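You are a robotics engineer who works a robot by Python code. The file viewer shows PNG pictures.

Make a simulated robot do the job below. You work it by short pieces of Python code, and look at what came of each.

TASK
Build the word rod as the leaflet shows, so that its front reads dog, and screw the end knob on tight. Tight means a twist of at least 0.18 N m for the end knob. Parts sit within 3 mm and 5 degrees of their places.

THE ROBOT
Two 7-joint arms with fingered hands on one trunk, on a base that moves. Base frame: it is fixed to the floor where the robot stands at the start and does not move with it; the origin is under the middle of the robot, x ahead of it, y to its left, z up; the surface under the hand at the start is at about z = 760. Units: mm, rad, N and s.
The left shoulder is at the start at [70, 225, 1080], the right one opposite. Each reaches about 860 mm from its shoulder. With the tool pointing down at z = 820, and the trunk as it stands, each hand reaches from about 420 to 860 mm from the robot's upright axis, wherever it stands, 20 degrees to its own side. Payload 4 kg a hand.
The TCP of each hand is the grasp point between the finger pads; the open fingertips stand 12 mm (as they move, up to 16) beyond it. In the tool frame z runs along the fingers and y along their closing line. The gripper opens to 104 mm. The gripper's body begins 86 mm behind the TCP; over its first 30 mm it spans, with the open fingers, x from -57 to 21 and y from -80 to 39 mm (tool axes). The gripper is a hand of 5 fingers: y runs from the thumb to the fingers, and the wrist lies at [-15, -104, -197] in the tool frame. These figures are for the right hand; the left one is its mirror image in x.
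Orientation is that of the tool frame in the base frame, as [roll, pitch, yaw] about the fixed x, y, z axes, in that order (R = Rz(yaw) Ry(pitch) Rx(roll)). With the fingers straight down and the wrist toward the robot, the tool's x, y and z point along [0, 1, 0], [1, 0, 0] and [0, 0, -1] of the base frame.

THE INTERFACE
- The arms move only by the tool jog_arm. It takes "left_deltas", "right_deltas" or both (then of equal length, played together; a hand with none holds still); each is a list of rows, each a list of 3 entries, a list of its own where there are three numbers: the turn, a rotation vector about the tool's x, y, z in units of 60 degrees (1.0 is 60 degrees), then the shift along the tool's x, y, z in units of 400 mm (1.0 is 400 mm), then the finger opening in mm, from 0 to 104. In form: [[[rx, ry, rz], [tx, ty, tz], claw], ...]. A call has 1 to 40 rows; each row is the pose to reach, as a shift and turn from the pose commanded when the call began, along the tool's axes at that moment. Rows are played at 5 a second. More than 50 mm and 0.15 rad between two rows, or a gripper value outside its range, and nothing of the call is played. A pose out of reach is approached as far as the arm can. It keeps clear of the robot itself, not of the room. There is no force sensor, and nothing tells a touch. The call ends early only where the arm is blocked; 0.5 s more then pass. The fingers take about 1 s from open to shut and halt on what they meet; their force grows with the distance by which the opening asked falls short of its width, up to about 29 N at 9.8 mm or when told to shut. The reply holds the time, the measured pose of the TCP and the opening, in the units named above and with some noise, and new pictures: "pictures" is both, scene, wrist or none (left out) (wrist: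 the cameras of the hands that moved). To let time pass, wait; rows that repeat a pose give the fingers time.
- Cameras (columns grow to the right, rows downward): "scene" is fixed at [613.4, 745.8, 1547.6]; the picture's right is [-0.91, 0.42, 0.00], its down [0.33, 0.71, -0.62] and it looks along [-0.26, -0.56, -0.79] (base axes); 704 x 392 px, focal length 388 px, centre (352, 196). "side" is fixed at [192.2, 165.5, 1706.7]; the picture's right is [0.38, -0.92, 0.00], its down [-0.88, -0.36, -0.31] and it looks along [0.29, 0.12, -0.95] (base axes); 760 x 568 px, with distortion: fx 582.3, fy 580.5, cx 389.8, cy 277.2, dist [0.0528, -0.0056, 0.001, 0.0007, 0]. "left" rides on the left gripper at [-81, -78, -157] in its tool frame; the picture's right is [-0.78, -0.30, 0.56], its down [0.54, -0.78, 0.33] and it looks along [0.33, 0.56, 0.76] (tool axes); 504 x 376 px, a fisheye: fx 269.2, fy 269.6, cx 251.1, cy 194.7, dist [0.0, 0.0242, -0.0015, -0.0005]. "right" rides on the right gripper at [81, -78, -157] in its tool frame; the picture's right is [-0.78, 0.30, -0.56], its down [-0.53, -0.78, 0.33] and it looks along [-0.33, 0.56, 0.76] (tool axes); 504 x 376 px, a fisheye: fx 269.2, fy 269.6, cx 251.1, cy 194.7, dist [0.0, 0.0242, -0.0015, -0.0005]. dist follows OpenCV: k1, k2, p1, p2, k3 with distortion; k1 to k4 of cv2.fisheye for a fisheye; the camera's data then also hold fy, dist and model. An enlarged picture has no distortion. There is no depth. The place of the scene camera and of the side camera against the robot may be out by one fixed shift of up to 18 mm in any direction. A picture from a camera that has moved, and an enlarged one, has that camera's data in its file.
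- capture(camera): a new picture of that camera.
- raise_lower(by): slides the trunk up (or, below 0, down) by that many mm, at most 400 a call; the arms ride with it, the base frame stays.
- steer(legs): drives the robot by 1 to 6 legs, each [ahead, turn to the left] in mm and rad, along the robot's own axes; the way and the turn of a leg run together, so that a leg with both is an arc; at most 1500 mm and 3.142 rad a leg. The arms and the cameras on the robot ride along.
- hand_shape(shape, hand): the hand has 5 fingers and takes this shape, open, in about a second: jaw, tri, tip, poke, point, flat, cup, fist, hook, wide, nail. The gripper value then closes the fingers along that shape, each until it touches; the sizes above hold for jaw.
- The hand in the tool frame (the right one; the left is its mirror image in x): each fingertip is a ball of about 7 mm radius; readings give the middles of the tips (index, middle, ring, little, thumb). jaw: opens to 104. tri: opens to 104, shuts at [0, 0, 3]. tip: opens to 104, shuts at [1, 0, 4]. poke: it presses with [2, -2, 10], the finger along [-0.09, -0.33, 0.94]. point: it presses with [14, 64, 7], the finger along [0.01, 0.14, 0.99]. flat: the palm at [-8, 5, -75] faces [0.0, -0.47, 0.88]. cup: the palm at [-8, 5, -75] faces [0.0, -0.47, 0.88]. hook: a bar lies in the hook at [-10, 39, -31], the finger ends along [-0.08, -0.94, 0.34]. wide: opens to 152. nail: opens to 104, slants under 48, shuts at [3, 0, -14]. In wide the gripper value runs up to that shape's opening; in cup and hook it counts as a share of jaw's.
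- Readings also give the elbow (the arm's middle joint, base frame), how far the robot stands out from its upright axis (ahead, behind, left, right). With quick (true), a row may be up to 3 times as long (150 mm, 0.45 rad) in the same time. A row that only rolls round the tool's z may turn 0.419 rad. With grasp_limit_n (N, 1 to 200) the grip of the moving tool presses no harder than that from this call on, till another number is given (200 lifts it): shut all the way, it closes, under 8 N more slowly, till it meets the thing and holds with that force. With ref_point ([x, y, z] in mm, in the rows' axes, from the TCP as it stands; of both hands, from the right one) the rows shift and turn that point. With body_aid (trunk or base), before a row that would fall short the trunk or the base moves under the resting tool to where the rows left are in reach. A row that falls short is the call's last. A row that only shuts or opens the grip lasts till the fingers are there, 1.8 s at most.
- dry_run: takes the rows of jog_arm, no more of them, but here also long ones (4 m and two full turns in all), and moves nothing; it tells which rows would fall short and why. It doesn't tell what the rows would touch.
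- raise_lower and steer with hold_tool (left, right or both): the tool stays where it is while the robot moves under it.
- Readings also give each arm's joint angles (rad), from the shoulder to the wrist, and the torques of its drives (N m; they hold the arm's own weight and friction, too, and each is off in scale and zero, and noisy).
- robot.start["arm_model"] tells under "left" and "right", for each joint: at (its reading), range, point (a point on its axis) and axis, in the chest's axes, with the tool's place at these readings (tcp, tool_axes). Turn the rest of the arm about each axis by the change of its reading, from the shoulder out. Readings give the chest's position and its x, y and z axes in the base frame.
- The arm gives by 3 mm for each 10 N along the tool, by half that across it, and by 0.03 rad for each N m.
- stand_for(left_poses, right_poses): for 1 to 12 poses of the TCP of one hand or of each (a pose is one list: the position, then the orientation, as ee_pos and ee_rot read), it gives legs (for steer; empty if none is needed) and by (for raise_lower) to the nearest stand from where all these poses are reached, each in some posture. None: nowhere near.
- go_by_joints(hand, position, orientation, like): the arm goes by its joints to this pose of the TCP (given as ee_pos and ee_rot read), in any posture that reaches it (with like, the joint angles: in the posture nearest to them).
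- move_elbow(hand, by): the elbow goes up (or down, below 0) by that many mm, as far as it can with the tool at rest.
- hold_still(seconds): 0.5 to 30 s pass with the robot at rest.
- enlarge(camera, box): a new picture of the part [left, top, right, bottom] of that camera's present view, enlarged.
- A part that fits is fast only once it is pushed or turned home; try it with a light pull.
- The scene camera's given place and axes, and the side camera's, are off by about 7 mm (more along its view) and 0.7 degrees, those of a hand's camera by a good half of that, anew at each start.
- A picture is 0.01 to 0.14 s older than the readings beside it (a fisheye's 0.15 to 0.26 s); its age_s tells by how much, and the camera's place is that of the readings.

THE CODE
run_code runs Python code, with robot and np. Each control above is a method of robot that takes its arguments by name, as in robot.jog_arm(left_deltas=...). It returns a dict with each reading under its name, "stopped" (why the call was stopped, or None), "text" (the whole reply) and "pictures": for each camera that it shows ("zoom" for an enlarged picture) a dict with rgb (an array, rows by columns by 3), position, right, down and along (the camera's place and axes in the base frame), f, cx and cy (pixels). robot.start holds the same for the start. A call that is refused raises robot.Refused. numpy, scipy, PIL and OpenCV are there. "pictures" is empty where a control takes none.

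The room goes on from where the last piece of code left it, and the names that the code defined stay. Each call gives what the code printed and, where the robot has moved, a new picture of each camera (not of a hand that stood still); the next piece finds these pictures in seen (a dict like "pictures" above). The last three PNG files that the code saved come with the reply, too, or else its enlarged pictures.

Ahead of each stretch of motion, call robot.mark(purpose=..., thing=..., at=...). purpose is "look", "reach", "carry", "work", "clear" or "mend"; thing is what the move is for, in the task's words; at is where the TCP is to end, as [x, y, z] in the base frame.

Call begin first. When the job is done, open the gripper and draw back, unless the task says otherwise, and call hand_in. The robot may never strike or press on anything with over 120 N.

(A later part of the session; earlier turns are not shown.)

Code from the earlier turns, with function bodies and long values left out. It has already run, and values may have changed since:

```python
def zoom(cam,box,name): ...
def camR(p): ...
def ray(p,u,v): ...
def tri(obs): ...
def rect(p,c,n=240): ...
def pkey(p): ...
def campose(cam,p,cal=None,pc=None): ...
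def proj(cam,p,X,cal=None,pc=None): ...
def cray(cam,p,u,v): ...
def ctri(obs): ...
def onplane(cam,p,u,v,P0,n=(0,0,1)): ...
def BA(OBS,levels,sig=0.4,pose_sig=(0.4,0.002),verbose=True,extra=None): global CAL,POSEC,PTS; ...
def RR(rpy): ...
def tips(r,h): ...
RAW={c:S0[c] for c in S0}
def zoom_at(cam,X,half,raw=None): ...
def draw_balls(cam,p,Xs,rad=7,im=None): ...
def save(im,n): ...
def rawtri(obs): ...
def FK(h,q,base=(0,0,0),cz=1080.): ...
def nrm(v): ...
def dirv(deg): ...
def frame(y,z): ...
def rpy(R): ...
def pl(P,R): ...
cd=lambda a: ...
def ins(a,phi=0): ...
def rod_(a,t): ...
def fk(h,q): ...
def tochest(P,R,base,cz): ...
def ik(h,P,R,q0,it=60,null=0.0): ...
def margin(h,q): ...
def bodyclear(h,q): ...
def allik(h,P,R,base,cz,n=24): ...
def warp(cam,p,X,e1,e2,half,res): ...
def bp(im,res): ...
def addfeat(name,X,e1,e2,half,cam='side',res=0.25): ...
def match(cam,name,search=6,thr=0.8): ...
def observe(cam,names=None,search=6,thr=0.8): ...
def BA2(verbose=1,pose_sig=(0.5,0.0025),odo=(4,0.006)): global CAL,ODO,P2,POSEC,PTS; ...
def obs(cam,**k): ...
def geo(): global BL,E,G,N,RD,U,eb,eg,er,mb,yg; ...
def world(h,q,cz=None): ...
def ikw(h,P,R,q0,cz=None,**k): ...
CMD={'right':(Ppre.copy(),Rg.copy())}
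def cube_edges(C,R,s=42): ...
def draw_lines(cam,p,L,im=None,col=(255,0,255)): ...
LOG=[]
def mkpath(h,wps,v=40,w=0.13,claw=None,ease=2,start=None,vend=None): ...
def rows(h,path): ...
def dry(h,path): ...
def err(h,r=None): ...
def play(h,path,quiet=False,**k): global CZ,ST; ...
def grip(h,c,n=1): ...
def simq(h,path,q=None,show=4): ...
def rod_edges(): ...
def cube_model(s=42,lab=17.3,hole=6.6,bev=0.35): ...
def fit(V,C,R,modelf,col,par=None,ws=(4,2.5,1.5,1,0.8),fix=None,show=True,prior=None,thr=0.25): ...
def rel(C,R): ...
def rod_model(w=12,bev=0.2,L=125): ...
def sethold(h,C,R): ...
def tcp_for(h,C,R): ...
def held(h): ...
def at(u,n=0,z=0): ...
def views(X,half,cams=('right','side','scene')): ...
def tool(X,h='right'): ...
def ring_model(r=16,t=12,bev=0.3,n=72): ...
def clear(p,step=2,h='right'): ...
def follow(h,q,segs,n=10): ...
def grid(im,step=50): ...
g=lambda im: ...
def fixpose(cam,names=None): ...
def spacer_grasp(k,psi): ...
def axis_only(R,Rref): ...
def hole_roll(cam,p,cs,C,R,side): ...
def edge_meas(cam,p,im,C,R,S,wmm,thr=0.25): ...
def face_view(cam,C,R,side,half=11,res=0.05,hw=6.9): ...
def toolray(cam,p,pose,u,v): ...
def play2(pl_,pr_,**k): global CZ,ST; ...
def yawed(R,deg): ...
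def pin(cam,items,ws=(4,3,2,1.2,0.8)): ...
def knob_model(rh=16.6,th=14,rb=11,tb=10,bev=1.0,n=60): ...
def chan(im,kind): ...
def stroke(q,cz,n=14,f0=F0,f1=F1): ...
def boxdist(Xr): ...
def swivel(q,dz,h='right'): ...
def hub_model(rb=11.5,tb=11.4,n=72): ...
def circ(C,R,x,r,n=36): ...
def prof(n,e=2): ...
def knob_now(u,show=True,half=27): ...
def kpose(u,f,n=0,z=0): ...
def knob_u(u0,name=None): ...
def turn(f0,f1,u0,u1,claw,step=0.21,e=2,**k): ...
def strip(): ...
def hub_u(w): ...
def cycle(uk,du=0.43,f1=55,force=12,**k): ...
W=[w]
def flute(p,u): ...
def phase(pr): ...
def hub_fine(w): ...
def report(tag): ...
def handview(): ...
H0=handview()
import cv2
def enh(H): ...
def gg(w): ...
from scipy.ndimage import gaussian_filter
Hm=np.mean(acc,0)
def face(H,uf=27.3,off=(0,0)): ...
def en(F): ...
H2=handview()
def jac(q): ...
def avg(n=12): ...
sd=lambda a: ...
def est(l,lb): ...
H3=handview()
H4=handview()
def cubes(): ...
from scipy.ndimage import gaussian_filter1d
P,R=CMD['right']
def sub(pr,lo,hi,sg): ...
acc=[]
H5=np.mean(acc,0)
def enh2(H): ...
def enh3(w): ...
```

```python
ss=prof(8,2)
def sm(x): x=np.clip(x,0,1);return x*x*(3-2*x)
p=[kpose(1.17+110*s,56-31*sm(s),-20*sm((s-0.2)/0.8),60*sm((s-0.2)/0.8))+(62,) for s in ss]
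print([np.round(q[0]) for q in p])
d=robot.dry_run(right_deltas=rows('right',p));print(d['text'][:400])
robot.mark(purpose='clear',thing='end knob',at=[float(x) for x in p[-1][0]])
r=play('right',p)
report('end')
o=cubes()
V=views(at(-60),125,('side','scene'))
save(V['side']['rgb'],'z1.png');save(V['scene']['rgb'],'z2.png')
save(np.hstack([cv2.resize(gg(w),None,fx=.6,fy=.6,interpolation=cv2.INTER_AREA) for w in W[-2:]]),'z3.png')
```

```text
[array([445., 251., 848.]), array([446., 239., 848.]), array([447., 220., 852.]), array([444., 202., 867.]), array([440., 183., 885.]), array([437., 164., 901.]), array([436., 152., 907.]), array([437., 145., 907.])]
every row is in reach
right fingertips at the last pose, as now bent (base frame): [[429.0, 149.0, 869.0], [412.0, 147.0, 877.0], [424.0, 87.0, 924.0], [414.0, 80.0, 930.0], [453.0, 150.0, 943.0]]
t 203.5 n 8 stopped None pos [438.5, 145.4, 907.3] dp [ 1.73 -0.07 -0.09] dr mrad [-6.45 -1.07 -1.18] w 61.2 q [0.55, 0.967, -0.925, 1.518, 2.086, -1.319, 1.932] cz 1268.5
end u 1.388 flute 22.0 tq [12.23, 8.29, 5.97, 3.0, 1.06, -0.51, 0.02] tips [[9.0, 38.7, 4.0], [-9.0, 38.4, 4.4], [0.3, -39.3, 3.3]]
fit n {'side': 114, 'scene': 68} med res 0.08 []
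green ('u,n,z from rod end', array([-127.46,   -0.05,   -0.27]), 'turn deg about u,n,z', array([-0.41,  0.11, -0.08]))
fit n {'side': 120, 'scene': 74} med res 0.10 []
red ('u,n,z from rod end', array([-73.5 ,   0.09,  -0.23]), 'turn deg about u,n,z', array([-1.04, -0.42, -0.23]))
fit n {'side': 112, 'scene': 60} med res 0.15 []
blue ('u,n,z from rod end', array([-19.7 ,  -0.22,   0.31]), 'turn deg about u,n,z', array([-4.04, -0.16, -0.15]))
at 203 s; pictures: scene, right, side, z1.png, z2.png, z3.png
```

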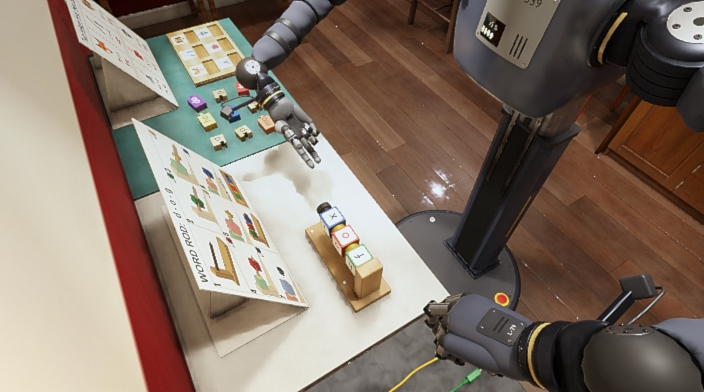

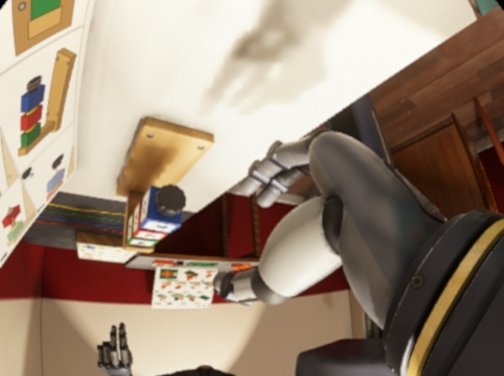

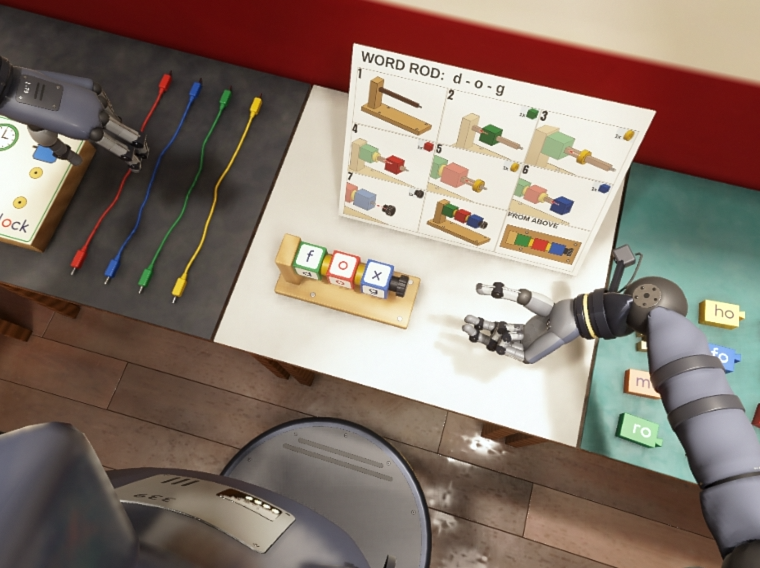

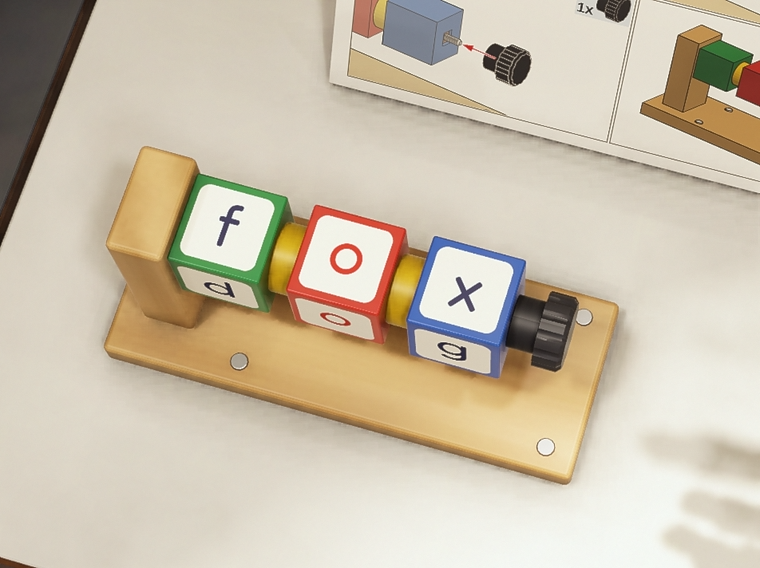

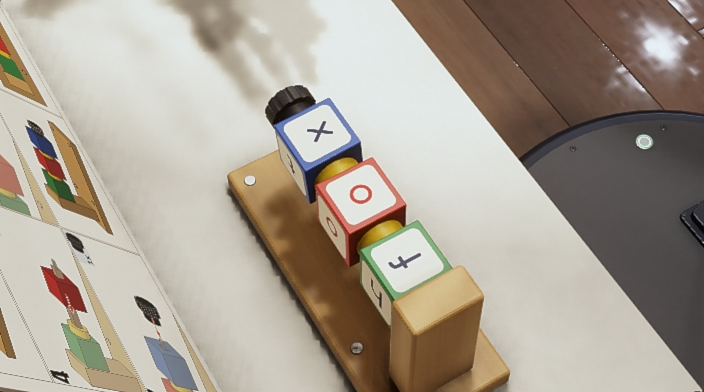

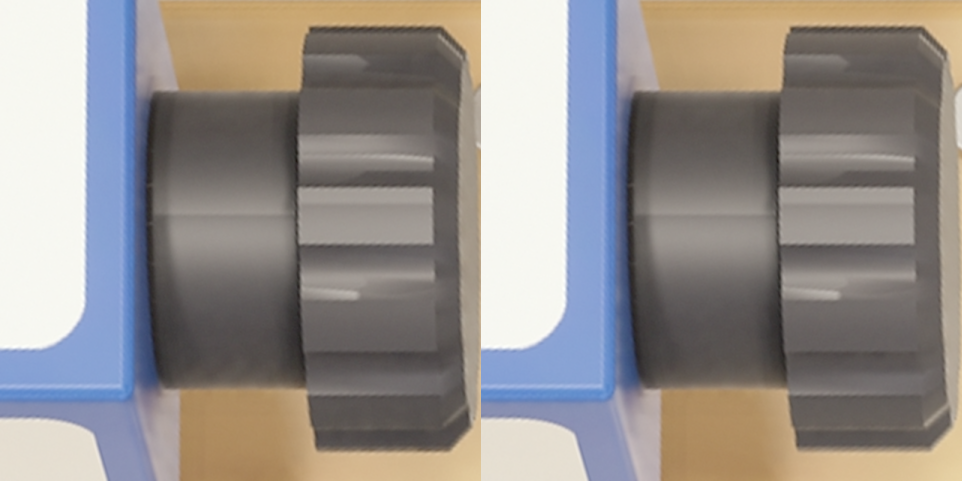

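Request:
hand_in()

```text
Handed in.
```

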